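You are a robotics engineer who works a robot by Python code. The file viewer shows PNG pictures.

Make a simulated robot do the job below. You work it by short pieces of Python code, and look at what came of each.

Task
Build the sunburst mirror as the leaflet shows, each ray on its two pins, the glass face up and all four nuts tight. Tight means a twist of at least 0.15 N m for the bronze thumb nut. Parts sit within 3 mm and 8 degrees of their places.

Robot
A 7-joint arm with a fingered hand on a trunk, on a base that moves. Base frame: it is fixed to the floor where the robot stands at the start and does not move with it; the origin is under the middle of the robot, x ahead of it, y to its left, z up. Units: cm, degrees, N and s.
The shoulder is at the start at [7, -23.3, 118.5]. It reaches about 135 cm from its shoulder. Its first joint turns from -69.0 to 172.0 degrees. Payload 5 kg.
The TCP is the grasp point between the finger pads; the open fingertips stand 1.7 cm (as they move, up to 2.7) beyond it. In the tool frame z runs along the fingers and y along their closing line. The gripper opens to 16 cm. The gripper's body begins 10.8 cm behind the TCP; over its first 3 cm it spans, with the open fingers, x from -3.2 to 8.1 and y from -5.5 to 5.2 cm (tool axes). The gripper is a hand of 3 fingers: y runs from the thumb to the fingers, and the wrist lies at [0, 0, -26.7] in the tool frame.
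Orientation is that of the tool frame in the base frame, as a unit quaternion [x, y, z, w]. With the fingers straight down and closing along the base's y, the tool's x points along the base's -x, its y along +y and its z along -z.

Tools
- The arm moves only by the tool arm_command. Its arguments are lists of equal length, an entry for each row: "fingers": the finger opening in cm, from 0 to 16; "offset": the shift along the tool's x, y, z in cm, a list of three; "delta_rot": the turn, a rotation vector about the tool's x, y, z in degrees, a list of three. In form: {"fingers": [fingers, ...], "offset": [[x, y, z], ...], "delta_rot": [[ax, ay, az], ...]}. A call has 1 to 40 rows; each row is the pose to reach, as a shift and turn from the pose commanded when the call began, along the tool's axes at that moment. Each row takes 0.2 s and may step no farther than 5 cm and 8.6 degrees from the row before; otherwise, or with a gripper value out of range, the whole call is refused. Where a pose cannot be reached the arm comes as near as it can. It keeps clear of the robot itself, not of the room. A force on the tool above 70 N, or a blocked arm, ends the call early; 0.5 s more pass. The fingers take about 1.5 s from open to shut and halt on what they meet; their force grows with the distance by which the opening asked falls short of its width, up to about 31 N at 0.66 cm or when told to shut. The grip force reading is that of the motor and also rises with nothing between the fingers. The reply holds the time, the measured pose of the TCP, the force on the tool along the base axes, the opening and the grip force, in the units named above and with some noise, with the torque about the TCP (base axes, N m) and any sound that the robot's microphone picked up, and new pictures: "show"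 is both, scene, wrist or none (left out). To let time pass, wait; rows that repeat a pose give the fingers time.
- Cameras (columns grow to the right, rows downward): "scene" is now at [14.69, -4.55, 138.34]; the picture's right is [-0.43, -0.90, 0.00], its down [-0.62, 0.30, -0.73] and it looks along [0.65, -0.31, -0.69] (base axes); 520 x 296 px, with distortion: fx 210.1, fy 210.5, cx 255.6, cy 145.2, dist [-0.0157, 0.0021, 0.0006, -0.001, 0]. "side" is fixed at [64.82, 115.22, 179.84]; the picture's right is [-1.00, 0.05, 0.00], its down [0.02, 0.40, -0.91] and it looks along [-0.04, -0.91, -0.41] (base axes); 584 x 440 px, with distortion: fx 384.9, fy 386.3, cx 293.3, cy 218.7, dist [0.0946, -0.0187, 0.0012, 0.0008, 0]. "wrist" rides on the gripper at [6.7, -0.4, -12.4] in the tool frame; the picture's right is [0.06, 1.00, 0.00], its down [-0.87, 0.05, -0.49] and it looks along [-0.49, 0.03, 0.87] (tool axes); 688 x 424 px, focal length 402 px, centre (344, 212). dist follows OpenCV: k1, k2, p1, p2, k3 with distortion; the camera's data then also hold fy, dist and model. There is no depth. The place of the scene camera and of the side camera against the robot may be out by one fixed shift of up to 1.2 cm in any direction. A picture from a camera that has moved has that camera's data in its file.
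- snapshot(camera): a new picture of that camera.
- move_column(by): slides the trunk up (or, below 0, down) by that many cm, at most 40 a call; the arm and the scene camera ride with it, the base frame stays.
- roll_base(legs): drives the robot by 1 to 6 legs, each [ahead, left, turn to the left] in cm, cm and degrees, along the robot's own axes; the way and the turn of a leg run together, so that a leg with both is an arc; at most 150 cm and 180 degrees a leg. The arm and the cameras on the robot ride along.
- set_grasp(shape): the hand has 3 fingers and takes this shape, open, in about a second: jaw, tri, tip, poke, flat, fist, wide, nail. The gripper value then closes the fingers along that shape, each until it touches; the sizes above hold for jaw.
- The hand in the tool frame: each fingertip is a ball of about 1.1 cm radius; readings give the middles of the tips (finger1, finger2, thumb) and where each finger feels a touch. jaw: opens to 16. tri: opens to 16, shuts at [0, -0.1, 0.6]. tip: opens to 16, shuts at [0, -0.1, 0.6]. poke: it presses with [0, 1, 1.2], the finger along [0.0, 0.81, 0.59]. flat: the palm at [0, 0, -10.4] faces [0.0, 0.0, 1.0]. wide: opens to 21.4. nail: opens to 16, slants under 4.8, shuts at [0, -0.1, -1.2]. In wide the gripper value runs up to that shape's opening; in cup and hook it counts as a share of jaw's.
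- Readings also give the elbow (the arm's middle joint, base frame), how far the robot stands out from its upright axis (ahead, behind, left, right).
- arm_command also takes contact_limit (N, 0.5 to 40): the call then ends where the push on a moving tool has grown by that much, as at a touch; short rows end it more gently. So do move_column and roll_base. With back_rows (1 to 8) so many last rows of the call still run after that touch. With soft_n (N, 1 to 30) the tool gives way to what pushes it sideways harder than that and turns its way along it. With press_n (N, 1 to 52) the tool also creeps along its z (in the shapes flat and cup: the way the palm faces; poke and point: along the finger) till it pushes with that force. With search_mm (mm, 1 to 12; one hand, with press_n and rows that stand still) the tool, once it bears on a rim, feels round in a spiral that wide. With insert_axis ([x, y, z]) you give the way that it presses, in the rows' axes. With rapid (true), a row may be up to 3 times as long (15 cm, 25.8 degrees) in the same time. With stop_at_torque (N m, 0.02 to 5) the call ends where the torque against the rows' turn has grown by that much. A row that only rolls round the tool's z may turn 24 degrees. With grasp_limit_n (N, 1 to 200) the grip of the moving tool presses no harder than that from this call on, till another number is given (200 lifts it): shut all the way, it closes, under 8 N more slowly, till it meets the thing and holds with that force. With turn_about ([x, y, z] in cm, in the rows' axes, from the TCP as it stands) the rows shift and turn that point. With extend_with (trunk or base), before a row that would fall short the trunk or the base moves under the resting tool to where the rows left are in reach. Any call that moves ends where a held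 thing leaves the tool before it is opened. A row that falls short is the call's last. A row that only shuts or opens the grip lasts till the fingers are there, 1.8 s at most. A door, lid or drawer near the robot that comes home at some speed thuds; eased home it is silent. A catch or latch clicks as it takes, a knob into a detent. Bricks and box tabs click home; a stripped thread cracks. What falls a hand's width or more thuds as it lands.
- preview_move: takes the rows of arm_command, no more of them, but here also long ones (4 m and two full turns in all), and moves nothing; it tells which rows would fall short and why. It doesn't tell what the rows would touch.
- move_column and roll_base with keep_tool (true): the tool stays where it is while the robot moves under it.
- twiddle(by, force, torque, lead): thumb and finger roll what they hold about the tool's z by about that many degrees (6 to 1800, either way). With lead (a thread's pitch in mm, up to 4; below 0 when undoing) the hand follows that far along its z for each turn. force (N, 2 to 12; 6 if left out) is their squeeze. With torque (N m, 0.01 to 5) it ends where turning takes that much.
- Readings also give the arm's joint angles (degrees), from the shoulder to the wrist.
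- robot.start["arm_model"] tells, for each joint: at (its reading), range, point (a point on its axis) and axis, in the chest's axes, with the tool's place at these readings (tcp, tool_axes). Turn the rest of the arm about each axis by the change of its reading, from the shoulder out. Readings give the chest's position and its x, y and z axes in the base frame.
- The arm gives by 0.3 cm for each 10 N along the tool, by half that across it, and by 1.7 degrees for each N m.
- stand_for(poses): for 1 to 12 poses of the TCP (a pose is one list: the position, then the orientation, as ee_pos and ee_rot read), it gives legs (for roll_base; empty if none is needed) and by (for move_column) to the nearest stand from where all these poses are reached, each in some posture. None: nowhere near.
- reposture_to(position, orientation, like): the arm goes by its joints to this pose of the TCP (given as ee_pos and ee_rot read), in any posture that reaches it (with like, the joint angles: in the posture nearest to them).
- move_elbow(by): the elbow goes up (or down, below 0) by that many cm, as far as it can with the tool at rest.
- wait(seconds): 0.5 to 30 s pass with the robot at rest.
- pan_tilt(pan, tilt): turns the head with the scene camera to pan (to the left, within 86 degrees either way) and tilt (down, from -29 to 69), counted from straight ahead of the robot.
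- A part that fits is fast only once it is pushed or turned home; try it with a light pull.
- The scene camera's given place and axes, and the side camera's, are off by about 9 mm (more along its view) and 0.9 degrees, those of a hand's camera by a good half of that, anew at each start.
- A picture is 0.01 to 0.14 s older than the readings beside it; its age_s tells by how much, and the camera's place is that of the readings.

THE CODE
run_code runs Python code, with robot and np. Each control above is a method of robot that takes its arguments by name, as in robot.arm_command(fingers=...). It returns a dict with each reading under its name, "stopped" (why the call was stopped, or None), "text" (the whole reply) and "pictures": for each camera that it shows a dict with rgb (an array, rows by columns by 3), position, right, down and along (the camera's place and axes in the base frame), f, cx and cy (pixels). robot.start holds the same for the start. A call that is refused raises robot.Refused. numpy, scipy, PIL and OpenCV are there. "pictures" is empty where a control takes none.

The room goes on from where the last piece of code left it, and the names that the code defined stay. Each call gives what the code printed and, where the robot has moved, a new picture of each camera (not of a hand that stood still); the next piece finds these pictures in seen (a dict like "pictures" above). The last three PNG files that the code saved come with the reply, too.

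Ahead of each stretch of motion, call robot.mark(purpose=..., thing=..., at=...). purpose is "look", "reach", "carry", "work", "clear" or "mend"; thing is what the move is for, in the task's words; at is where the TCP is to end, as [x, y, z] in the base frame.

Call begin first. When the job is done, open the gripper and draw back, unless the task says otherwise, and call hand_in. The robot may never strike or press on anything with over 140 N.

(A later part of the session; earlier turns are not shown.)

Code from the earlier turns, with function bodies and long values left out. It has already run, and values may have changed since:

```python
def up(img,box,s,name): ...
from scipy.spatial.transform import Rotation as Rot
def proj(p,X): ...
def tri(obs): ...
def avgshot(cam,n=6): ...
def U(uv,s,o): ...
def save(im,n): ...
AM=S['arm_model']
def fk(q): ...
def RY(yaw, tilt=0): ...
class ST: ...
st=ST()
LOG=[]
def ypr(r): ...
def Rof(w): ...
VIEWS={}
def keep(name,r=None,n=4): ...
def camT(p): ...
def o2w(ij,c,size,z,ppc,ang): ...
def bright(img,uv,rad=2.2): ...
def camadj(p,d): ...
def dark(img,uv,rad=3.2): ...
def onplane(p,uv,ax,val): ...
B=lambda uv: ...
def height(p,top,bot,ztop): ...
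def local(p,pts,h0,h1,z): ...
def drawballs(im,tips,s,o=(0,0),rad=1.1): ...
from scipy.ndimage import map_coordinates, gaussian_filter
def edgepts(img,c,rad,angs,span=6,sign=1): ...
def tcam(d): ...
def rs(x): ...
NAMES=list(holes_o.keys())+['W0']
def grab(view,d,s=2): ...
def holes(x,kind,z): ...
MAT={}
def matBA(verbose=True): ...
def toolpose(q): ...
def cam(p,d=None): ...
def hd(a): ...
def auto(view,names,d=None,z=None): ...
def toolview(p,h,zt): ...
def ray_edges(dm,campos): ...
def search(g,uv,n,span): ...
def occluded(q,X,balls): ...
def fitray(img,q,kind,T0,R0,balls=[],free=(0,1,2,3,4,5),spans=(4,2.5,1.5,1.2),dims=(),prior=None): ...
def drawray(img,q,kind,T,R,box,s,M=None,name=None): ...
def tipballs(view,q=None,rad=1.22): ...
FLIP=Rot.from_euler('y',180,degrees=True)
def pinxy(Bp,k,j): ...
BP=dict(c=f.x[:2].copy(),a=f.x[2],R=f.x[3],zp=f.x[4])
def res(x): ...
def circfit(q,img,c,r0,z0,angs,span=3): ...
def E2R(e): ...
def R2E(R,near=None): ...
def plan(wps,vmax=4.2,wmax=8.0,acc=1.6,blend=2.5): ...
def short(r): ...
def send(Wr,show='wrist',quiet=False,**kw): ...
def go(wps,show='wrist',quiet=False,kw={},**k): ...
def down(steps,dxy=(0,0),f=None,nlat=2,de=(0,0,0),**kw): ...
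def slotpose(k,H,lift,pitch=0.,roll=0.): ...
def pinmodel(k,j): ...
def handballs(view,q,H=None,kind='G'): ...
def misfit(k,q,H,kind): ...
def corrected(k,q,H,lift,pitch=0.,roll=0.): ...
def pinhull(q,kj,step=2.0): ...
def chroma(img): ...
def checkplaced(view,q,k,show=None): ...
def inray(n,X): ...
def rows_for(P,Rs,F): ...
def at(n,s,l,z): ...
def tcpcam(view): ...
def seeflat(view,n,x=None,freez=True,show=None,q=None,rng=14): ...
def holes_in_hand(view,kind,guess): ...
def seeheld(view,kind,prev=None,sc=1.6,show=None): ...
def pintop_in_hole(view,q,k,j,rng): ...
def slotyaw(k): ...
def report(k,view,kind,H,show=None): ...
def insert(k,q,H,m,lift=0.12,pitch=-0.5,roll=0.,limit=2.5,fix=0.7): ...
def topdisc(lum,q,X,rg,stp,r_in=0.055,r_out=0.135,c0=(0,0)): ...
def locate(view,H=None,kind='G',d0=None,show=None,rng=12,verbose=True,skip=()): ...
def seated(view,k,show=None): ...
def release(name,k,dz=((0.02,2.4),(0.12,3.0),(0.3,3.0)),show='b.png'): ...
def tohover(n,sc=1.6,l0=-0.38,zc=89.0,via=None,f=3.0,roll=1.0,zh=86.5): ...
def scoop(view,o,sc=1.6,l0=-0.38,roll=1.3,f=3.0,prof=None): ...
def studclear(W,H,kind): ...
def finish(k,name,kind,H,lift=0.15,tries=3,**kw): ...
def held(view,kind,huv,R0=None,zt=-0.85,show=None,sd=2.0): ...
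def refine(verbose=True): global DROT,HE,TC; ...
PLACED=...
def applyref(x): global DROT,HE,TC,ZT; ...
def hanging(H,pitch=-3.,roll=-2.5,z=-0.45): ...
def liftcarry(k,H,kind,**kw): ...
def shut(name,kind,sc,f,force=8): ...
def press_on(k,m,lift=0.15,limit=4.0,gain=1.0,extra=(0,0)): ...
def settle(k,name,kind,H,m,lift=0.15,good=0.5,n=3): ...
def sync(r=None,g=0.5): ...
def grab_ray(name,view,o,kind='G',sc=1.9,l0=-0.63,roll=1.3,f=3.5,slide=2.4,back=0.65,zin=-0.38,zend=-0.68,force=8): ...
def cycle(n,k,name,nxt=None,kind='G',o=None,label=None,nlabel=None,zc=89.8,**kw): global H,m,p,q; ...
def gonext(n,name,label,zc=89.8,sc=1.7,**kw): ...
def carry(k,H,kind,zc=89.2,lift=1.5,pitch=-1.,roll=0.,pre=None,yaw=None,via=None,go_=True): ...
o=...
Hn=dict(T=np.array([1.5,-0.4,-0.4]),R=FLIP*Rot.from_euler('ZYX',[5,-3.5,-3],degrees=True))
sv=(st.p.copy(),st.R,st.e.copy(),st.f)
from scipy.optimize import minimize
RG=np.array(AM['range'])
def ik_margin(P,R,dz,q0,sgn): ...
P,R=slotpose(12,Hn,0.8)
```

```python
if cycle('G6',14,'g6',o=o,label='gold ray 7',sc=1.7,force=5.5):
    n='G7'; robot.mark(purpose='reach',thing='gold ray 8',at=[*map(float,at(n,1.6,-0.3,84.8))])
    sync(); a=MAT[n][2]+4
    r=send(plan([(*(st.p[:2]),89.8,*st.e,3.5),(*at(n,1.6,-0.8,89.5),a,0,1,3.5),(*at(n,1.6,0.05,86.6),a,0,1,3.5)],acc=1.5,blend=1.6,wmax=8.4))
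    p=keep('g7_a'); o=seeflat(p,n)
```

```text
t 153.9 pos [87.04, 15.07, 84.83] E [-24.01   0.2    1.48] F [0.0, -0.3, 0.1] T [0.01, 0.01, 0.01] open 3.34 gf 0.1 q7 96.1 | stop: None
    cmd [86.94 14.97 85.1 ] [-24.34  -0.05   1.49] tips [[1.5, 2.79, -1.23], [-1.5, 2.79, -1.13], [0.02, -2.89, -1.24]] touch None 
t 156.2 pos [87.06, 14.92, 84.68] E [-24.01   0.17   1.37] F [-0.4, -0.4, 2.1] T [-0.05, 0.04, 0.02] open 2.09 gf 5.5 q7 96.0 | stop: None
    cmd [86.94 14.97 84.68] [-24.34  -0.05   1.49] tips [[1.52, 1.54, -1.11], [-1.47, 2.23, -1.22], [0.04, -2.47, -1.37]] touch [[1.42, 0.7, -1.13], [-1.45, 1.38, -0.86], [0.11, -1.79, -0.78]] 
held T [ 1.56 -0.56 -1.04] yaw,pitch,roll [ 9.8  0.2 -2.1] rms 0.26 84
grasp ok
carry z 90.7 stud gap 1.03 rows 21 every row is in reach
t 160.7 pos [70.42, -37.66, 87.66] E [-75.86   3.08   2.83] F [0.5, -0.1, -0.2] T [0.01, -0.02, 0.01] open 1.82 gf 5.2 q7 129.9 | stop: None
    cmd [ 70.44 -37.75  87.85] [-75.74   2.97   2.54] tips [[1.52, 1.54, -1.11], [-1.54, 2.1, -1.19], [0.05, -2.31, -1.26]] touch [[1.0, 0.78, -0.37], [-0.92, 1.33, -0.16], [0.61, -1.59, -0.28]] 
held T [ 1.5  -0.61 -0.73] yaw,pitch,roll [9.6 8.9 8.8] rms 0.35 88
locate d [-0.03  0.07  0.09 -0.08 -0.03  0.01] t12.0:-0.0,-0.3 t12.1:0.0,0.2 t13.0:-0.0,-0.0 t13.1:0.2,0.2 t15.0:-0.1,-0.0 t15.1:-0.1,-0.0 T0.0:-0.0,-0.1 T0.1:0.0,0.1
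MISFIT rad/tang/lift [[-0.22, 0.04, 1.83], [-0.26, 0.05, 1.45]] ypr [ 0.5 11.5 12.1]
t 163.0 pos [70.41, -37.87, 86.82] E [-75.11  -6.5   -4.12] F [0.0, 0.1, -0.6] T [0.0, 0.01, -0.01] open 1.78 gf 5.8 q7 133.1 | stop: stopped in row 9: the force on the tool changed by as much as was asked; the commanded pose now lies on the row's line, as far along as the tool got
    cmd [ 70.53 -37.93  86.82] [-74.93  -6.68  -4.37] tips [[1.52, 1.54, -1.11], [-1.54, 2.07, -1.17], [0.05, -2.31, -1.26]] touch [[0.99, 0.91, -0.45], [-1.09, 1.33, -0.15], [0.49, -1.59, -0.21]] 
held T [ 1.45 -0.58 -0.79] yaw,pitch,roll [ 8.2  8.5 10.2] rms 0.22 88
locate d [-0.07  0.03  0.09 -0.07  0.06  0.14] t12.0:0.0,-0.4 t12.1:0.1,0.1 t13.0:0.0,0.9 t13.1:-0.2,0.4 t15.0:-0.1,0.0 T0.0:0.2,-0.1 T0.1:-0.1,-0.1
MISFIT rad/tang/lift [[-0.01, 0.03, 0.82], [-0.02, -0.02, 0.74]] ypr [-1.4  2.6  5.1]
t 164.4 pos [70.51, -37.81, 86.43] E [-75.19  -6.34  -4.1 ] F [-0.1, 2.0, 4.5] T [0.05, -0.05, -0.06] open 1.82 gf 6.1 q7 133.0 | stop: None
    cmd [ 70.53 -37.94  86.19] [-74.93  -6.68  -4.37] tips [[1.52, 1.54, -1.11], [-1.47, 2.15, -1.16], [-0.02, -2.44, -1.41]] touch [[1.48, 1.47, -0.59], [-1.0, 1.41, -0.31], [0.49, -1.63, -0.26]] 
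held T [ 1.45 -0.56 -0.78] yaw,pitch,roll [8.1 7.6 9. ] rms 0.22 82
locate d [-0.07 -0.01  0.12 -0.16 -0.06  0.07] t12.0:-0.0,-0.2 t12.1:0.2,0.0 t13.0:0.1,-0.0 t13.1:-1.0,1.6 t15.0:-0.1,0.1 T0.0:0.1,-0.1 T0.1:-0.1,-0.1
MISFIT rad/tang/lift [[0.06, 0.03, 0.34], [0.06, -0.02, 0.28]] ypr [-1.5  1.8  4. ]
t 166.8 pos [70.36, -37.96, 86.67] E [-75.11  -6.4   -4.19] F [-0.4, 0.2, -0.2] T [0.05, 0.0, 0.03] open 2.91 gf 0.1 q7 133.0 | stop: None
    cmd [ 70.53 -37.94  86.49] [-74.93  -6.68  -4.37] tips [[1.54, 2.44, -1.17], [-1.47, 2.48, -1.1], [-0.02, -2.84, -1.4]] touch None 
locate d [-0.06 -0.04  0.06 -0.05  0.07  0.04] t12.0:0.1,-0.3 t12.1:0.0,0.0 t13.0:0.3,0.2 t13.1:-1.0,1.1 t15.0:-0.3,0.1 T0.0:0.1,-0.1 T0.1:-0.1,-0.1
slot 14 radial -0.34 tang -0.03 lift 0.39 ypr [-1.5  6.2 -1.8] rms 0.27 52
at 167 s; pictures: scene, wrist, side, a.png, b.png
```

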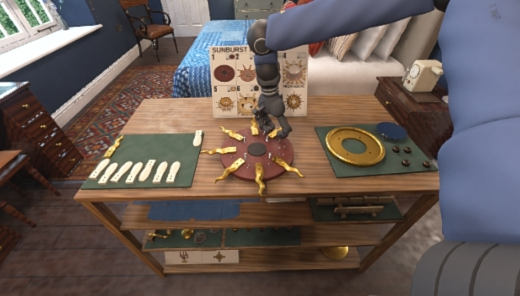

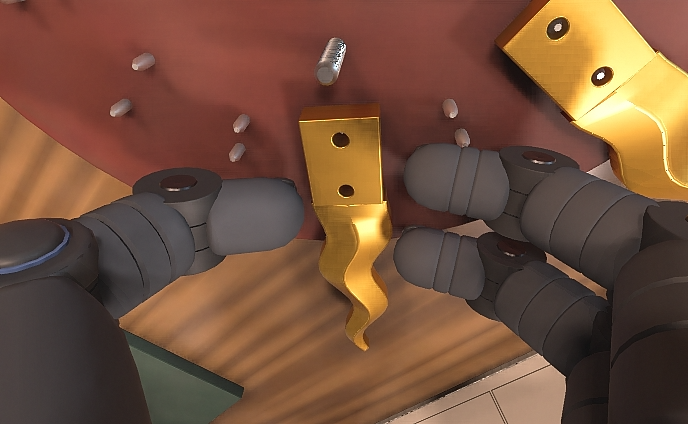

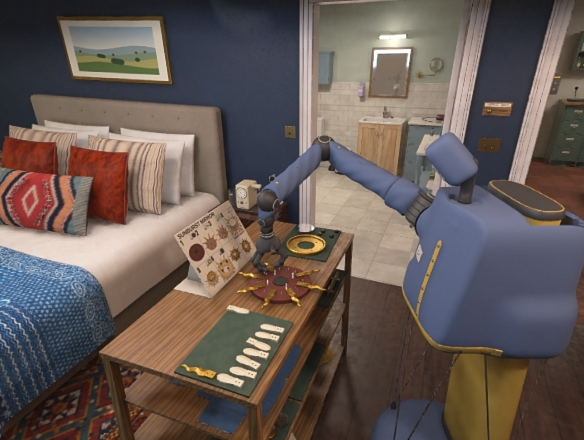

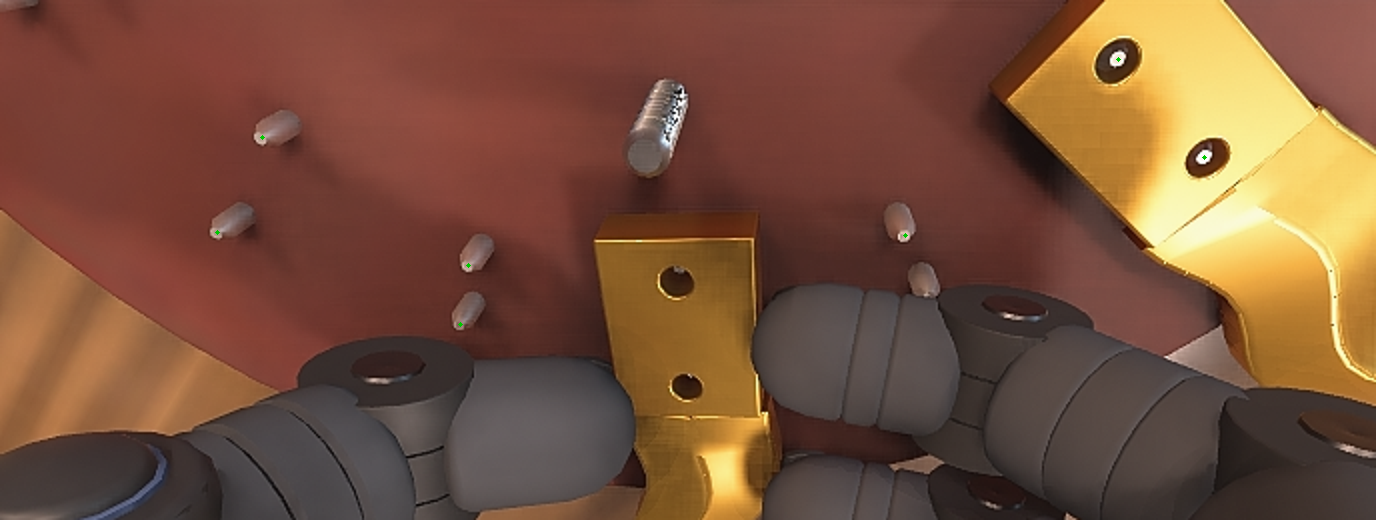

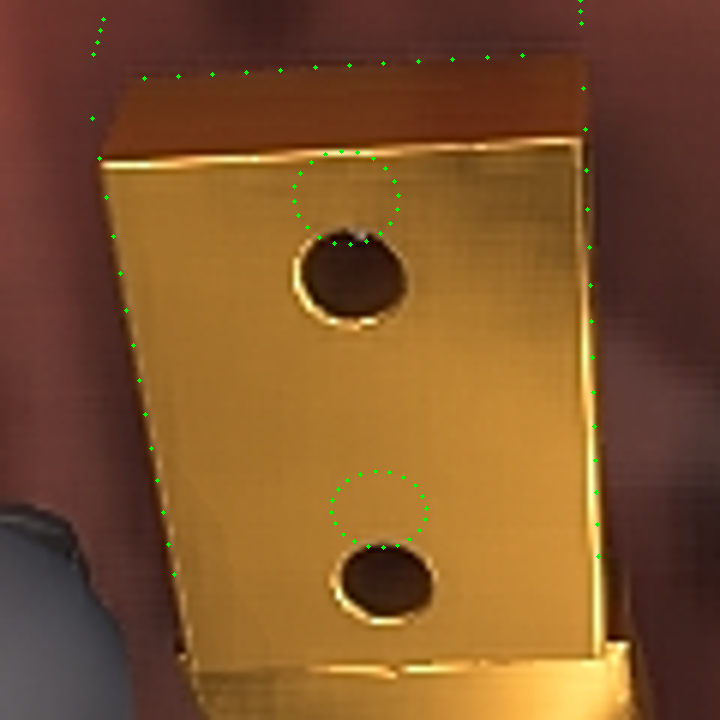

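```python
p=VIEWS['g6_rel']; q=cam(p,p['d']); th=BP['a']+22.5*14
h=[dark(p['rgb'],uv,9.5)[0] for uv in[(340,139),(346,191)]]
Hs=held(p,'G',h,R0=FLIP*Rot.from_euler('ZYX',[8,12,4],degrees=True),zt=-0.4,show='b.png',sd=0); print(misfit(14,q,Hs,'G'))
P,R=toolpose(q); f1=P+R.apply([1.5,2.5,-1.15]); tgt=np.r_[BP['c']+(BP['R']-0.3)*hd(th),0]; dxy=tgt[:2]-f1[:2]
ztop=BP['z0']+1.02+0.45; dz=ztop+1.1-f1[2]; print(dxy,dz)
robot.mark(purpose='mend',thing='gold ray 7',at=[*map(float,st.p+np.r_[dxy,dz-0.45])])
p0=st.p.copy()
W=[[*(p0+np.r_[a*dxy,z]),*st.e,3.0] for a,z in((0,dz*0.6),(0.05,dz+0.35),(0.4,dz+0.55),(0.8,dz+0.5),(1,dz+0.3))]
r=send(W,show=None)
r=send([[*st.p,*st.e,3.0]]*5,press_n=4)
p=keep('g6_press'); d,q=locate(p,None,skip=(14,)); P,R=toolpose(q); print('finger 1 underside over the base',(P+R.apply(r['fingertips'][0]))[2]-1.05-BP['z0'])
```

```text
held T [ 1.48 -0.48 -0.67] yaw,pitch,roll [ 8.8 10.   5.6] rms 0.23 97
(array([[ 0.028, -0.008,  0.474],
       [ 0.023, -0.04 ,  0.334]]), array([-0.974,  4.234,  0.491]))
[-3.019 -0.448] 0.9552763650005005
t 168.2 pos [67.3, -38.49, 87.95] E [-75.11  -6.4   -4.19] F [-0.5, -0.5, -0.7] T [0.01, 0.02, -0.01] open 2.98 gf 0.0 q7 135.1 | stop: None
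    cmd [ 67.51 -38.39  87.75] [-74.93  -6.68  -4.37] tips [[1.51, 2.62, -1.24], [-1.47, 2.48, -1.1], [-0.02, -2.76, -1.36]] touch None 
t 169.5 pos [67.37, -38.51, 87.16] E [-75.11  -6.4   -4.19] F [-0.1, -0.2, 0.4] T [0.01, -0.01, 0.02] open 3.03 gf 0.0 q7 135.2 | stop: None
    cmd [ 67.51 -38.39  87.16] [-74.93  -6.68  -4.37] tips [[1.51, 2.62, -1.24], [-1.47, 2.48, -1.1], [-0.02, -2.76, -1.36]] touch [[2.12, 1.92, -0.09], None, None] 
locate d [ 0.01  0.09 -0.01 -0.05  0.08  0.11] t12.0:-0.1,-0.1 t12.1:-0.2,0.6 t13.0:0.1,-0.0 t13.1:0.0,-0.1 t15.0:0.0,-0.0 T0.0:-0.0,0.1
finger 1 underside over the base 1.1890462052706425
at 170 s; pictures: scene, wrist, side, b.png
```

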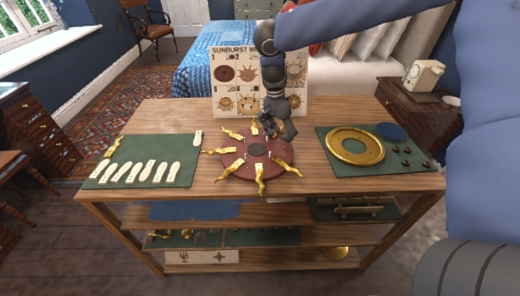

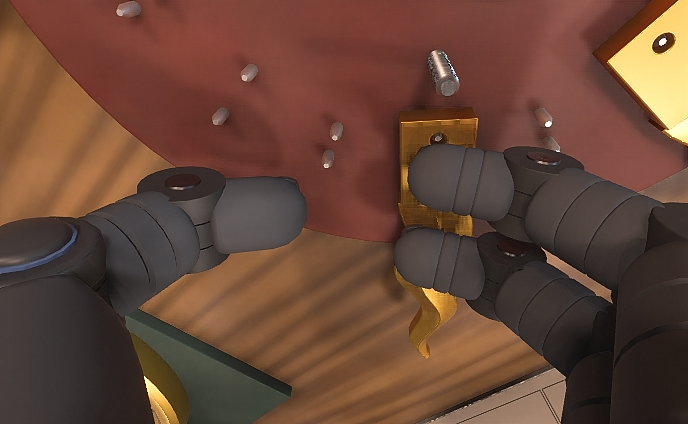

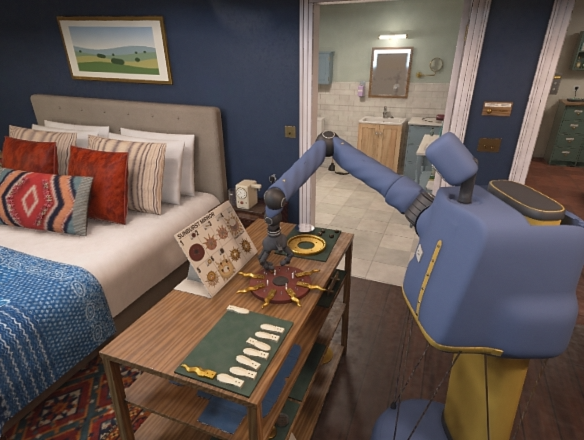

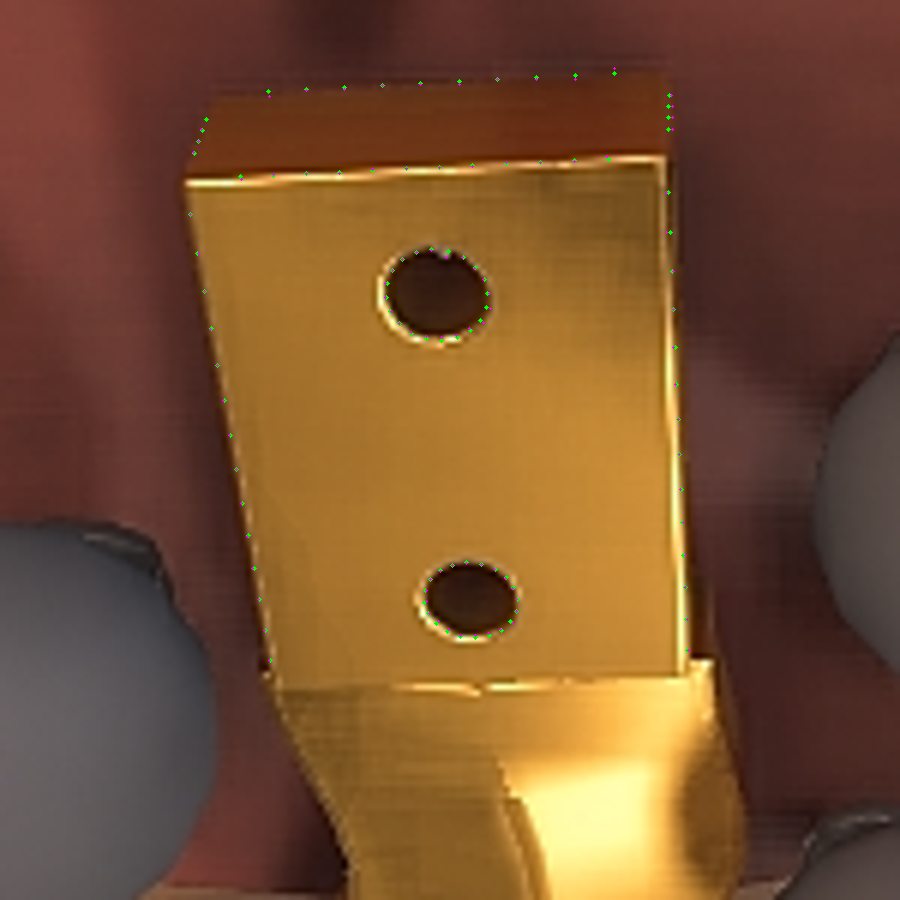

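```python
r=send([[*st.p,*st.e,3.0]]*3,press_n=4,show=None)
robot.mark(purpose='clear',thing='gold ray 7',at=[*map(float,st.p+[2,0.6,2.8])])
r=go([(*(st.p+[0,0,1.2]),*st.e,3.0),(*(st.p+[2.2,0.7,2.9]),st.e[0]+4,-4,-2,3.5)],acc=1.0,blend=1)
p=keep('g6_rel2'); o=seated(p,14,'b.png')
```

```text
t 170.3 pos [67.47, -38.39, 87.22] E [-75.12  -6.34  -4.1 ] F [1.0, 1.3, 3.0] T [0.05, -0.05, 0.02] open 2.99 gf 0.0 q7 135.1 | stop: None
    cmd [ 67.51 -38.39  87.22] [-74.93  -6.68  -4.37] tips [[1.54, 2.5, -1.2], [-1.47, 2.48, -1.1], [-0.02, -2.76, -1.36]] touch [[2.12, 1.9, -0.19], None, None] 
t 171.4 pos [69.53, -37.83, 89.97] E [-71.2   -4.13  -1.84] F [-0.1, 0.4, -0.4] T [-0.02, -0.01, 0.0] open 3.38 gf 0.0 q7 129.4 | stop: None
    cmd [ 69.71 -37.69  90.12] [-70.93  -4.    -2.  ] tips [[1.47, 2.79, -1.19], [-1.48, 2.84, -1.09], [-0.07, -2.88, -1.32]] touch None 
locate d [-0.01  0.05 -0.   -0.02  0.03  0.05] t12.0:-0.0,-0.0 t12.1:-0.1,0.2 t13.0:0.2,-0.2 t13.1:0.0,0.0 t15.0:-0.1,-0.0 t15.1:0.0,0.0 T0.0:0.0,-0.2 T0.1:-0.1,0.2
slot 14 radial 0.02 tang -0.02 lift 0.05 ypr [-0.9  0.5 -1.9] rms 0.27 97
at 171 s; pictures: scene, wrist, side, b.png
```

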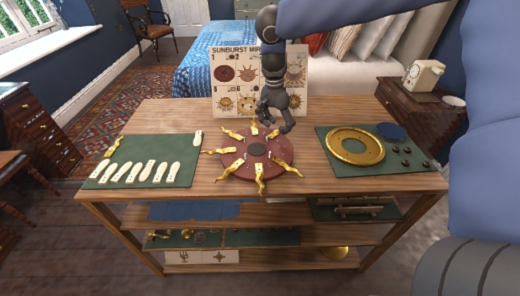

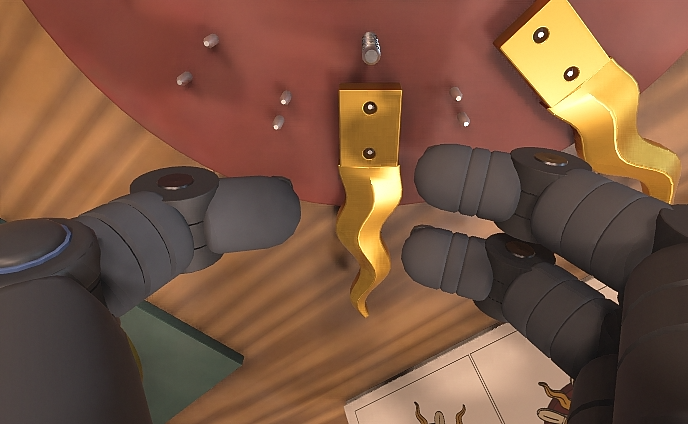

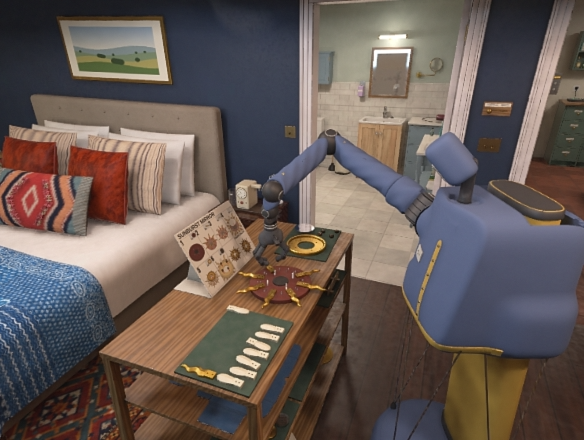

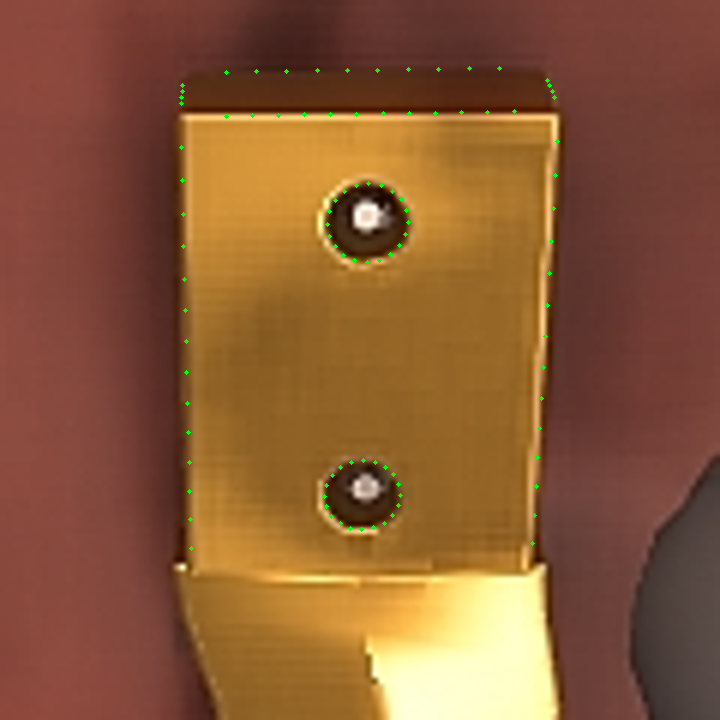

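```python
n='G7'; robot.mark(purpose='reach',thing='gold ray 8',at=[*map(float,at(n,1.6,-0.2,84.8))])
sync(); a=MAT[n][2]+3
r=send(plan([(*(st.p[:2]+[1,1]),90.4,*st.e,3.5),(*at(n,1.6,-1.0,89.8),a,0,2.3,3.5),(*at(n,1.6,-0.15,86.6),a,0,2.3,3.5)],acc=1.5,blend=1.6,wmax=8.4))
p=keep('g7_a'); o=seeflat(p,n); up(p['rgb'],(0,0,688,424),2,'a.png')
q=tcpcam(p); print('TCP',inray(o['x'],toolpose(q)[0]) if False else '',toolpose(q)[0])
```

```text
t 176.4 pos [89.82, 20.95, 86.55] E [-20.98  -0.26   2.38] F [-0.2, 0.1, -0.3] T [0.01, 0.02, 0.0] open 3.38 gf 0.0 q7 94.5 | stop: None
    cmd [89.7  21.11 86.6 ] [-20.77   0.     2.3 ] tips [[1.47, 2.79, -1.19], [-1.48, 2.84, -1.09], [-0.07, -2.88, -1.32]] touch None 
G7 at [ 88.29  21.73 -24.22] z 85.71 moved [-0.01 -0.17 -0.45] rms 0.21 98
TCP  [89.82 20.95 86.55]
at 176 s; pictures: scene, wrist, side, a.png
```

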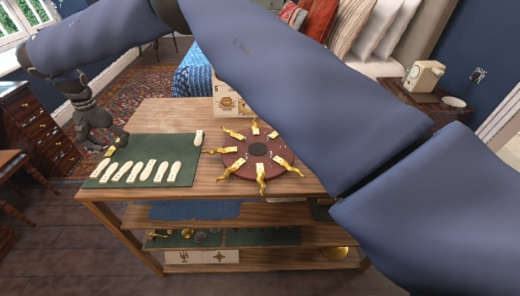

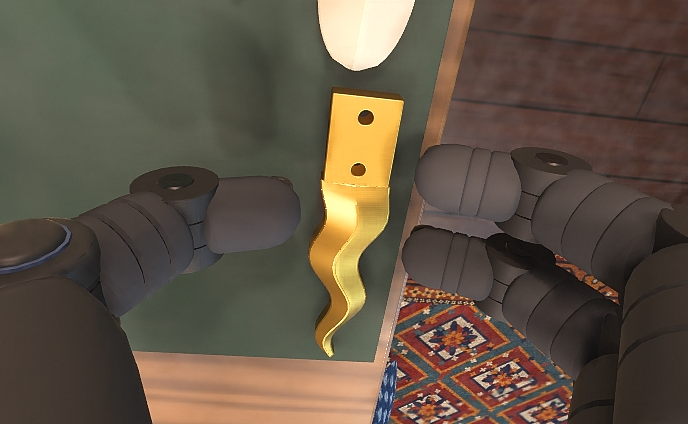

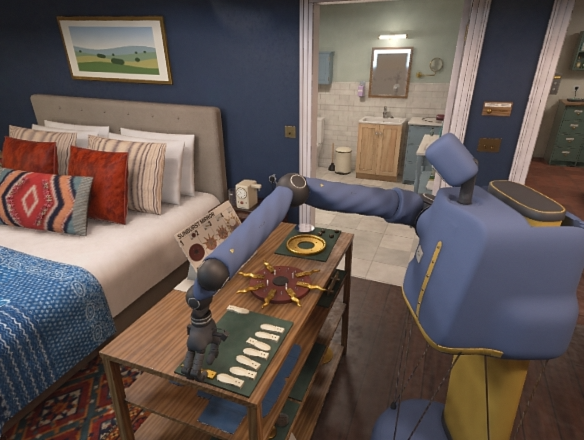

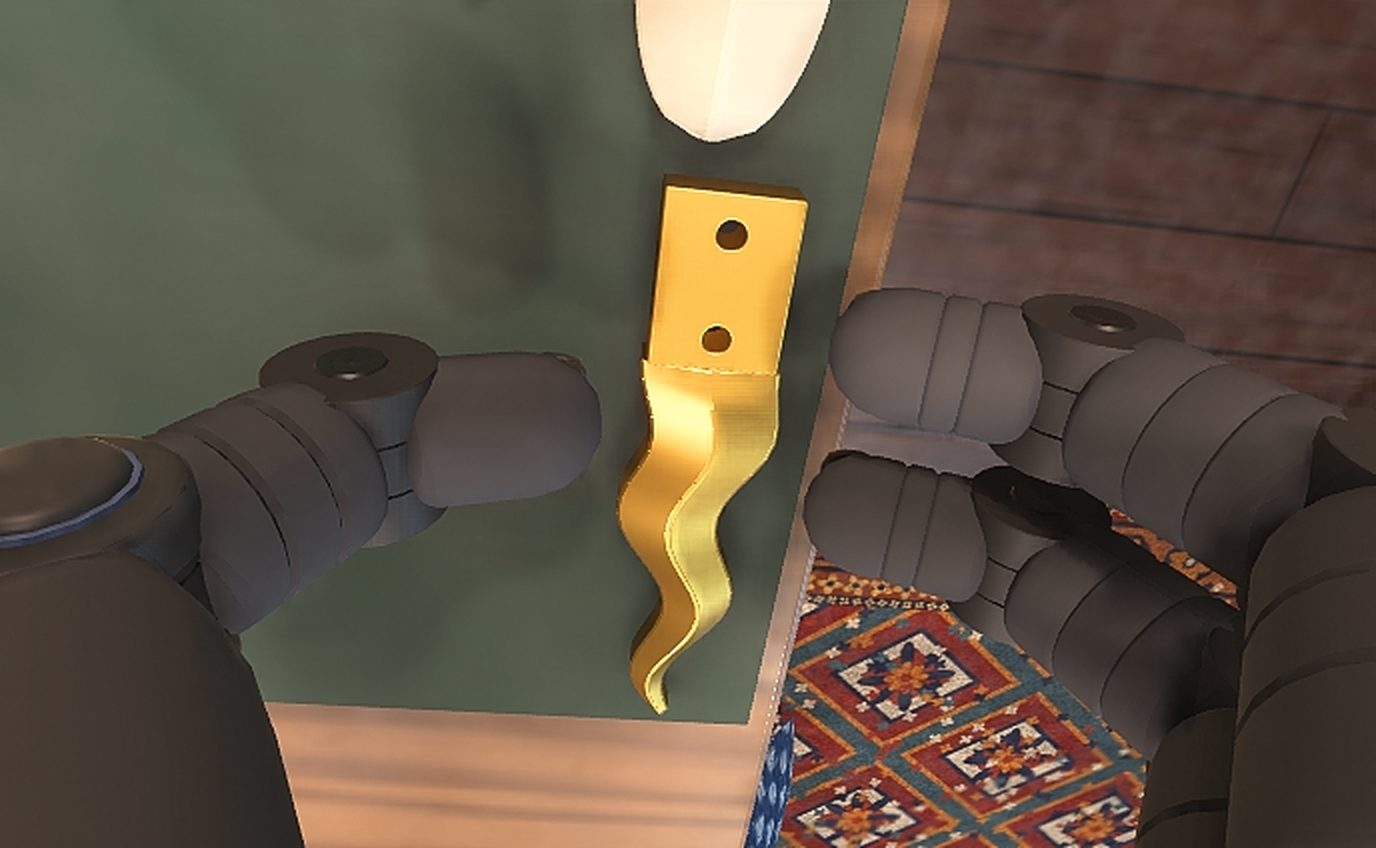

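```python
def grab_free(name,view,o,kind,sc,l=0.05,dyaw=0,roll=1.4,f=3.5,zend=-0.68,force=8):
    P,R=toolpose(tcpcam(view)); x=o['x']; zt=o['T'][2]; de=np.array([x[2]+dyaw,0,roll])-R2E(R,st.e[0]); z0=P[2]-zt
    zs=np.linspace(z0,zend,max(3,int(np.ceil((z0-zend)/0.42)))+1)[1:]
    W=[[*(st.p+at(x,sc,l,zt+dz)-P),*(st.e+de*min(1,(i+1)/1.5)),f] for i,dz in enumerate(zs)]
    r=send(W,contact_limit=8,show=None)
    if r['stopped']: sync(); return None
    t=r.get('touch') or []
    if any(a is not None and abs(a[1])<f/2+0.6 for a in t): print('ON THE RAY'); return None
    return shut(name,kind,sc,f,force)
def insert(k,q,H,m,lift=0.12,pitch=-1.5,roll=0.,limit=4,fix=0.85):
    P,R=toolpose(q); Rw=R*H['R']; e=Rw.as_euler('ZYX',degrees=True)
    pt=e[1]+fix*(pitch-e[1]); rl=e[2]+fix*(roll-e[2]); l0=m[:,2].mean()
    big=max(abs(pt-e[1]),abs(rl-e[2]))>4; ls=[]; l=l0
    while l>lift+0.02:
        l=max(lift,l-((0.1 if big else 0.16) if l>1.15 else 0.13)); ls.append(l)
    W=[]; na=max(1,sum(l>1.05 for l in ls))
    for i,l in enumerate(ls):
        Pn,en=corrected(k,q,H,l,pt,rl); a=min(1,(i+1)/max(1,na-0.5))
        if a<1:
            Pf,_=corrected(k,q,H,l0,pt,rl); Pn=st.p+a*(Pf-st.p)+[0,0,l-l0]; en=st.e+a*(en-st.e)
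        W.append([*Pn,*en,0])
    return send(W,contact_limit=limit)
def place(k,name,kind,H,label,**kw):
    robot.mark(purpose='carry',thing=label,at=[*map(float,BP['c']+10.8*hd(slotyaw(k))),86.4])
    r=liftcarry(k,H,kind,**kw)
    if r['stopped']: return H,None,False
    H,q,m,ok=finish(k,name,kind,H,limit=4)
    if not ok and name+'_down' in VIEWS: H,m,ok=settle(k,name,kind,H,m,good=0.4)
    return H,m,ok
H=grab_free('g7',p,o,'G',1.5,dyaw=3)
if H:
    H=hanging(H,pitch=-3.5,roll=-3); H,m,ok=place(12,'g7','G',H,'gold ray 8'); print(ok)
```

```text
t 177.7 pos [89.58, 21.41, 85.05] E [-20.97   0.45   1.2 ] F [-0.3, 0.3, 0.1] T [0.0, 0.01, -0.02] open 3.38 gf 0.0 q7 93.7 | stop: None
    cmd [89.56 21.32 85.08] [-21.01   0.26   1.32] tips [[1.47, 2.79, -1.19], [-1.48, 2.84, -1.09], [-0.07, -2.88, -1.32]] touch None 
t 179.7 pos [89.58, 21.3, 85.02] E [-21.09   0.44   1.08] F [1.6, -0.6, 3.9] T [-0.01, -0.03, 0.02] open 2.03 gf 4.8 q7 93.7 | stop: None
    cmd [89.56 21.32 85.02] [-21.01   0.26   1.32] tips [[1.51, 2.06, -1.24], [-1.52, 2.03, -1.15], [0.02, -2.34, -1.29]] touch [[1.6, 1.08, -0.85], [-1.23, 1.26, -0.5], [-0.47, -1.51, -0.4]] 
held T [ 1.5  -0.09 -0.7 ] yaw,pitch,roll [-3.  -0.3 -2.5] rms 0.28 89
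grasp ok
carry z 90.2 stud gap 1.27 rows 23 every row is in reach
t 185.5 pos [62.08, -37.77, 87.58] E [-107.59    2.47    3.23] F [-0.1, -0.1, -0.9] T [0.01, -0.02, 0.03] open 1.58 gf 7.9 q7 168.1 | stop: None
    cmd [ 62.1  -38.01  87.85] [-107.95    2.33    3.13] tips [[1.47, 1.7, -1.24], [-1.47, 1.91, -1.12], [0.03, -2.24, -1.27]] touch [[1.62, 1.11, -0.23], [-1.23, 1.37, -0.12], [-0.44, -1.36, -0.17]] 
held T [ 1.55 -0.15 -0.35] yaw,pitch,roll [ 2.  -0.8 -8.9] rms 0.35 86
locate d [-0.07  0.04 -0.07  0.11 -0.1   0.08] t11.0:-0.1,0.3 t11.1:-0.1,0.1 t13.0:-0.0,0.1 t15.1:-0.0,0.1 T10.0:0.2,-0.2 T10.1:0.0,-0.0 T14.0:0.1,-0.2 T14.1:-0.0,-0.1
MISFIT rad/tang/lift [[-0.22, -0.22, 1.25], [-0.23, -0.04, 1.2]] ypr [ 5.5  1.4 -5.6]
t 186.6 pos [62.13, -38.12, 87.69] E [-111.15    1.32    6.19] F [0.7, 0.1, 0.4] T [0.01, 0.02, 0.01] open 1.58 gf 8.1 q7 173.1 | stop: None
    cmd [ 61.96 -38.19  86.85] [-113.36    0.03    7.95] tips [[1.47, 1.7, -1.24], [-1.47, 1.91, -1.12], [0.03, -2.24, -1.27]] touch [[1.6, 1.09, -0.2], [-1.14, 1.42, -0.12], [-0.53, -1.38, -0.19]] 
held T [ 1.54 -0.16 -0.32] yaw,pitch,roll [ 2.1 -1.6 -6.1] rms 0.26 87
locate d [-0.02  0.09  0.03 -0.02  0.05 -0.07] t11.0:-0.1,0.1 t11.1:-0.0,0.3 t13.0:0.1,-0.1 T10.0:0.1,-0.2 T10.1:0.0,-0.0 T14.0:-0.1,-0.1 T14.1:0.0,0.0
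MISFIT rad/tang/lift [[-0.01, -0.01, 1.09], [-0.01, 0.06, 1.11]] ypr [ 1.9 -0.5  0. ]
t 188.5 pos [62.06, -37.95, 87.0] E [-111.16    1.07    6.15] F [1.6, -1.8, -0.2] T [-0.01, -0.05, -0.01] open 1.58 gf 8.1 q7 173.1 | stop: stopped in row 7: the force on the tool changed by as much as was asked; the commanded pose now lies on the row's line, as far along as the tool got
    cmd [ 61.93 -38.19  87.  ] [-113.36    0.03    7.95] tips [[1.47, 1.7, -1.24], [-1.47, 1.91, -1.12], [-0.02, -2.23, -1.13]] touch [[2.01, 1.03, -0.26], [-1.22, 1.39, -0.21], [-0.5, -1.38, -0.26]] 
held T [ 1.53 -0.19 -0.29] yaw,pitch,roll [ 1.7 -2.1 -1.9] rms 0.27 86
locate d [-0.07  0.06  0.04 -0.   -0.07  0.11] t11.0:-0.0,0.1 t11.1:-0.0,0.3 t13.0:-0.0,0.1 T10.0:0.1,-0.2 T10.1:0.0,-0.1 T14.0:-0.0,-0.1 T14.1:-0.0,-0.0
MISFIT rad/tang/lift [[-0.01, -0.01, 0.54], [-0.01, 0.04, 0.59]] ypr [ 1.5 -1.2  4.2]
t 190.3 pos [62.07, -38.12, 86.73] E [-111.16    1.07    6.15] F [0.9, 0.2, 0.6] T [-0.02, 0.01, 0.01] open 1.59 gf 7.7 q7 173.1 | stop: stopped in row 5: the force on the tool changed by as much as was asked; the commanded pose now lies on the row's line, as far along as the tool got
    cmd [ 61.95 -38.24  86.73] [-113.36    0.03    7.95] tips [[1.53, 1.79, -1.21], [-1.47, 1.91, -1.12], [-0.02, -2.23, -1.13]] touch [[2.0, 1.12, -0.32], [-1.21, 1.38, -0.25], [-0.67, -1.38, -0.16]] 
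held T [ 1.58 -0.14 -0.29] yaw,pitch,roll [ 0.4 -1.7 -1.9] rms 0.28 87
locate d [-0.06  0.06  0.04 -0.1   0.08  0.05] t11.0:-0.1,0.3 t11.1:-0.1,0.6 t13.0:-0.1,0.1 T10.0:0.2,-0.2 T10.1:0.1,-0.2 T14.0:-0.0,-0.0 T14.1:0.1,-0.2
MISFIT rad/tang/lift [[-0.01, -0.01, 0.23], [-0.01, -0.01, 0.25]] ypr [ 0.3 -0.8  4.2]
True
at 190 s; pictures: scene, wrist, side, a.png
```

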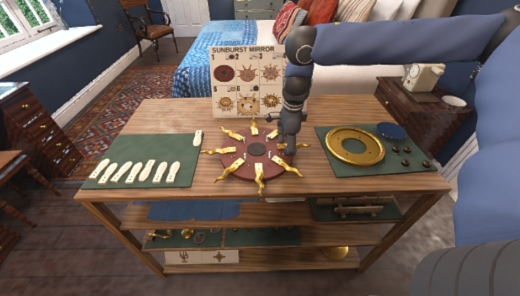

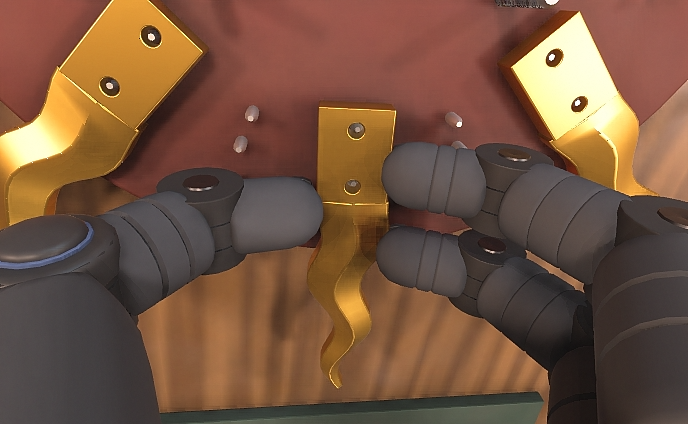

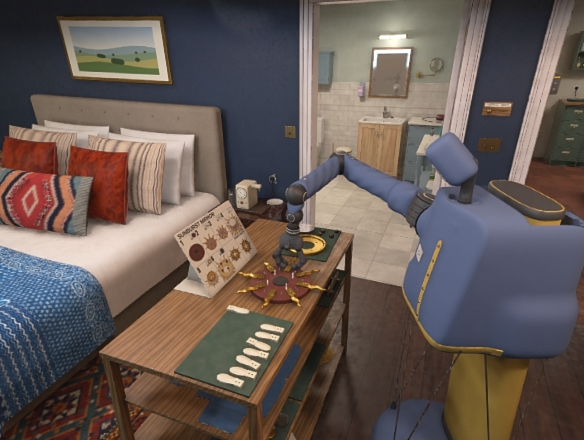

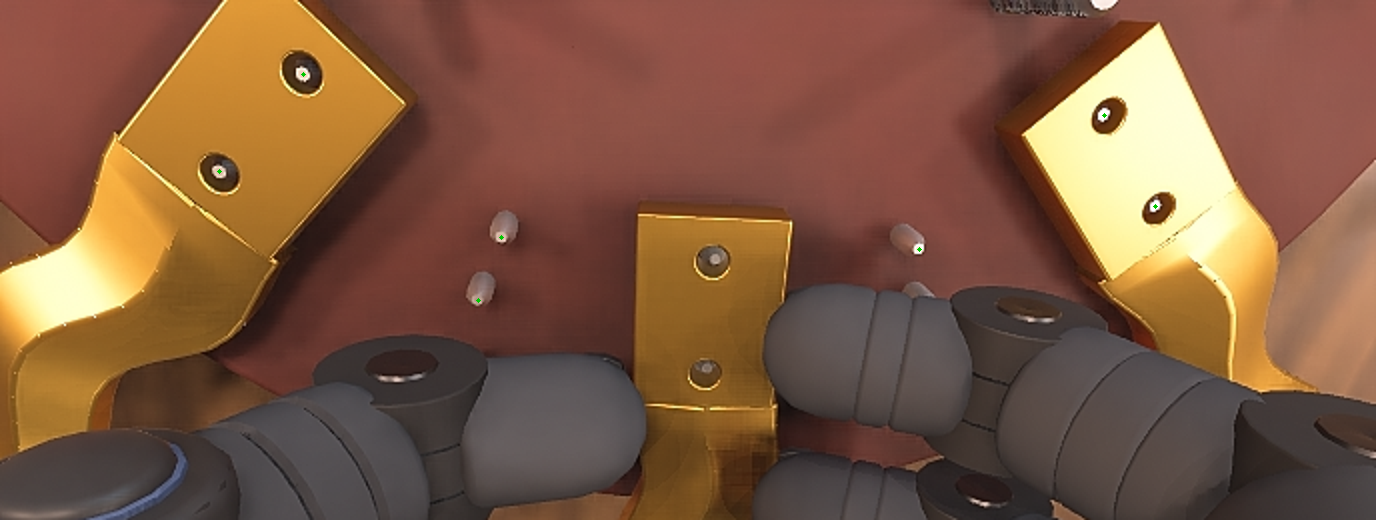

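```python
robot.mark(purpose='clear',thing='gold ray 8',at=[*map(float,st.p+[0,0,2.5])])
sync(); o=release('g7_rel',12)
print({k:round(float(v.get('lift',0)),2) for k,v in PLACED.items()})
xr=refine()
for n in NAMES:
    if n[0]=='W': print(n,inray('G1',MAT[n][:2])[0].round(2),round(MAT[n][2]-MAT['G1'][2],1))
sc=avgshot('scene');up(sc['rgb'],(70,110,330,200),5,'a.png')
```

```text
t 192.0 pos [61.9, -38.21, 87.08] E [-111.16    1.07    6.15] F [0.5, 0.2, 0.1] T [0.03, 0.02, 0.0] open 2.83 gf 0.0 q7 173.1 | stop: None
    cmd [ 62.07 -38.12  87.03] [-111.16    1.07    6.15] tips [[1.46, 2.61, -1.04], [-1.53, 2.45, -1.1], [0.0, -2.7, -1.29]] touch None 
locate d [-0.01  0.05  0.08  0.06  0.12 -0.03] t11.0:-0.0,0.1 t11.1:-0.1,0.5 t13.0:0.0,-0.0 T10.0:0.1,-0.2 T10.1:0.1,-0.1 T14.0:-0.1,-0.1 T14.1:0.0,-0.0
slot 12 radial -0.01 tang -0.02 lift 0.04 ypr [0.9 0.5 0.6] rms 0.32 96
{0: 0.0, 2: 0.06, 4: 0.09, 6: 0.08, 8: 0.04, 10: 0.07, 14: 0.05, 12: 0.04}
HE [-0.11   0.242 -0.121 -0.337  0.106  0.157] base [ 65.796 -27.991 -21.158   9.248  86.741  -0.049  -0.013] n 35 pos sd [0.076 0.062 0.06  0.062 0.073 0.052]
W1 [-11.92  -0.01] -0.3
W2 [-11.92   4.38] 0.1
W3 [-5.5   8.95] 173.5
W4 [-11.93  13.2 ] -0.2
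W5 [-11.24  18.18] -12.4
W6 [-11.93  22.03] 1.9
W7 [-9.74 26.26] -4.7
W0 [10.49 -5.01] 182.8
at 192 s; pictures: scene, wrist, side, b.png, a.png
```

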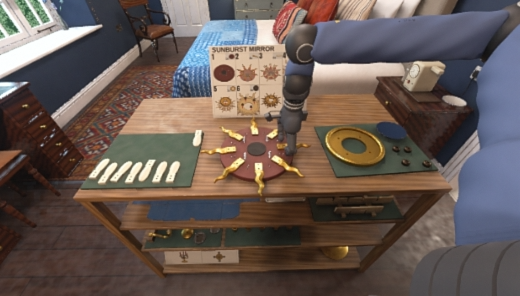

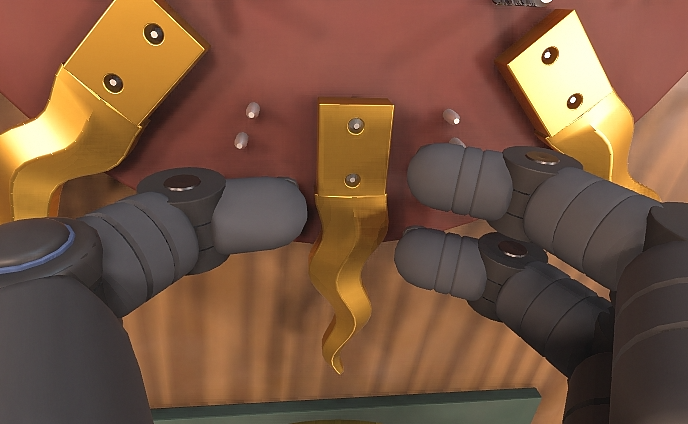

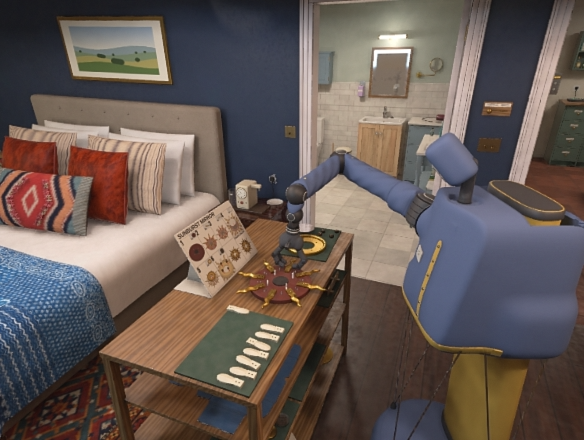

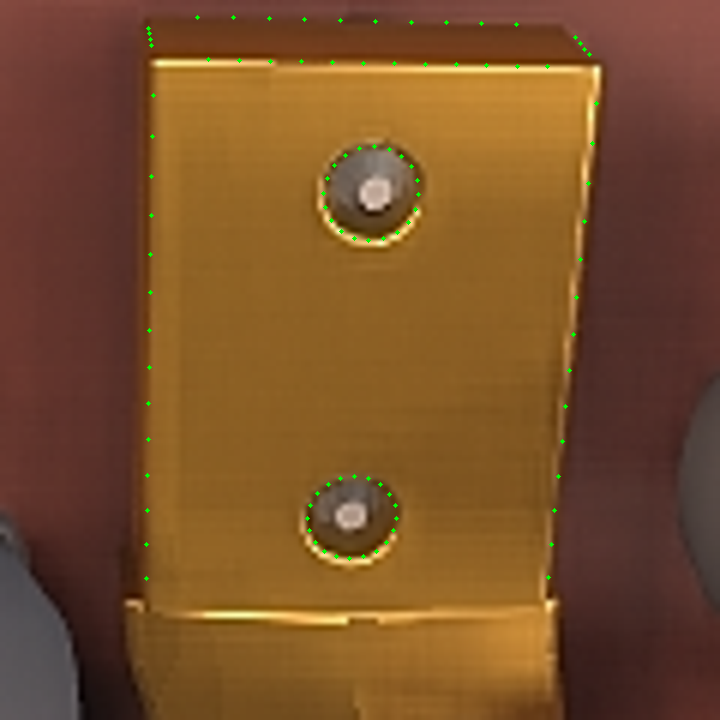

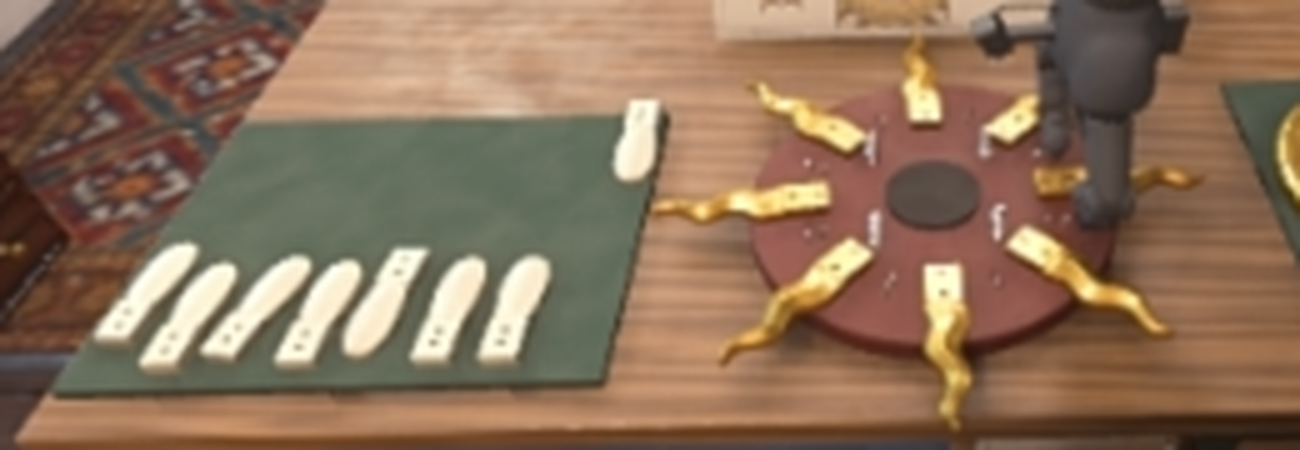

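```python
applyref(xr); ZT=85.66
def toswing(n,name,label,zc=90.2,s=-2.0,l=-0.63,dyaw=0,roll=2.5,f=3.5,zh=86.6,yaw=None,first=None):
    robot.mark(purpose='reach',thing=label,at=[*map(float,at(n,s,l,85.2))])
    sync(); a=(MAT[n][2] if yaw is None else yaw)+dyaw
    W=plan([(*(st.p[:2]),zc,*st.e,f)]+(first or [])+[(*at(n,s,l-0.8,zc-0.6),a,0,roll,f),(*at(n,s,l,zh),a,0,roll,f)],acc=1.5,blend=1.6,wmax=8.4)
    r=send(W); p=keep(name+'_a'); return seeflat(p,n)
def rot2(v,a): a=np.radians(a); return np.array([v[0]*np.cos(a)-v[1]*np.sin(a),v[0]*np.sin(a)+v[1]*np.cos(a)])
def swing(name,o,ang=33,s=-2.0,l=-0.63,piv=5.0,zin=-0.5,roll=2.5,back=0.6,f=3.5,dyaw=0):
    view=VIEWS[name+'_a']; P,R=toolpose(tcpcam(view)); x=o['x']; zt=o['T'][2]; e0=R2E(R,st.e[0]); xa=x[2]+360*np.round((e0[0]-x[2])/360)
    def row(a,lb,dz):
        v=np.array([piv,0])+rot2([s-piv,l+lb],a); return [*(st.p+at(x,v[0],v[1],zt+dz)-P),*(st.e+np.array([xa+dyaw+a,0,roll])-e0),f]
    n=int(np.ceil(abs(ang)/4.2))
    W=[row(0,0,0.4),row(0,0,-0.05),row(0,0,zin+0.06)]+[row(ang*(i+1)/n,0,zin) for i in range(n)]+[row(ang,back*0.7,zin),row(ang,back,zin)]
    r=send(W,contact_limit=12); p=keep(name+'_b')
    v=np.array([piv,0])+rot2([-piv,0],ang); return np.r_[at(x,v[0],v[1],0)[:2],xa+ang]
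def findflat(view,kind,x0,ryaw=16,rs=1.2,q=None):
    """coarse search for a flat ray's holes and root round x0, then the edge fit"""
    q=q or tcpcam(view); g=gaussian_filter(view['rgb'][...,:2].astype(float).mean(2),0.8); ang=np.radians(np.arange(0,360,45)); ring=np.c_[np.cos(ang),np.sin(ang),0*ang]; best=(-1e9,)
    sx,sy=np.meshgrid(np.arange(-rs,rs+.01,0.08),np.arange(-rs,rs+.01,0.08)); sh=np.c_[sx.ravel(),sy.ravel(),0*sx.ravel()]
    for da in np.arange(-ryaw,ryaw+.1,2.5):
        Hs=holes(x0+[0,0,da],kind,ZT); Pin=np.concatenate([h+ring*0.15 for h in Hs]); Pout=np.concatenate([h+ring*0.38 for h in Hs])
        def smp(Pp): uv=proj(q,(Pp[None]+sh[:,None]).reshape(-1,3)); return map_coordinates(g,[uv[:,1],uv[:,0]],order=1).reshape(len(sh),-1)
        s=np.minimum(smp(Pout)-smp(Pin),90).mean(1); i=np.argmax(s)
        if s[i]>best[0]: best=(s[i],x0+[sh[i,0],sh[i,1],da])
    print('coarse',round(best[0]),(best[1]-x0).round(2)); return seeflat(view,kind,x=best[1],rng=3,q=q)
o=toswing('W1','w1','pale ray 1')
robot.mark(purpose='work',thing='pale ray 1 (swing its root clear)',at=[*map(float,at('W1',-0.8,-3.8,85.15))])
xg=swing('w1',o); p=VIEWS['w1_b']; o=findflat(p,'W',xg); up(p['rgb'],(0,0,688,424),2,'a.png')
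```

```text
t 195.6 pos [64.74, 3.27, 86.63] E [-24.49  -0.05   2.47] F [-0.9, 0.0, 0.4] T [0.03, 0.0, 0.0] open 3.3 gf 0.1 q7 120.0 | stop: None
    cmd [64.49  2.86 86.6 ] [-24.43   0.     2.5 ] tips [[1.5, 2.72, -1.11], [-1.44, 2.81, -1.18], [0.0, -2.86, -1.31]] touch None 
W1 at [ 66.53   2.68 -24.42] z 85.68 moved [-0.05  0.07  0.01] rms 0.21 98
t 198.7 pos [64.02, -0.75, 84.94] E [ 8.6  -0.07  2.52] F [-0.2, -0.7, -1.0] T [-0.01, -0.01, 0.03] open 3.37 gf 0.0 q7 85.3 | stop: None
    cmd [63.92 -0.87 85.15] [8.63 0.05 2.53] tips [[1.5, 2.72, -1.11], [-1.44, 2.81, -1.18], [0.0, -2.86, -1.31]] touch None 
coarse 90 [ -0.24  -0.16 -11.  ]
W at [65.99 -0.29  3.94] z 85.58 moved [0.09 0.01 6.36] rms 0.2 98
at 199 s; pictures: scene, wrist, side, a.png
```

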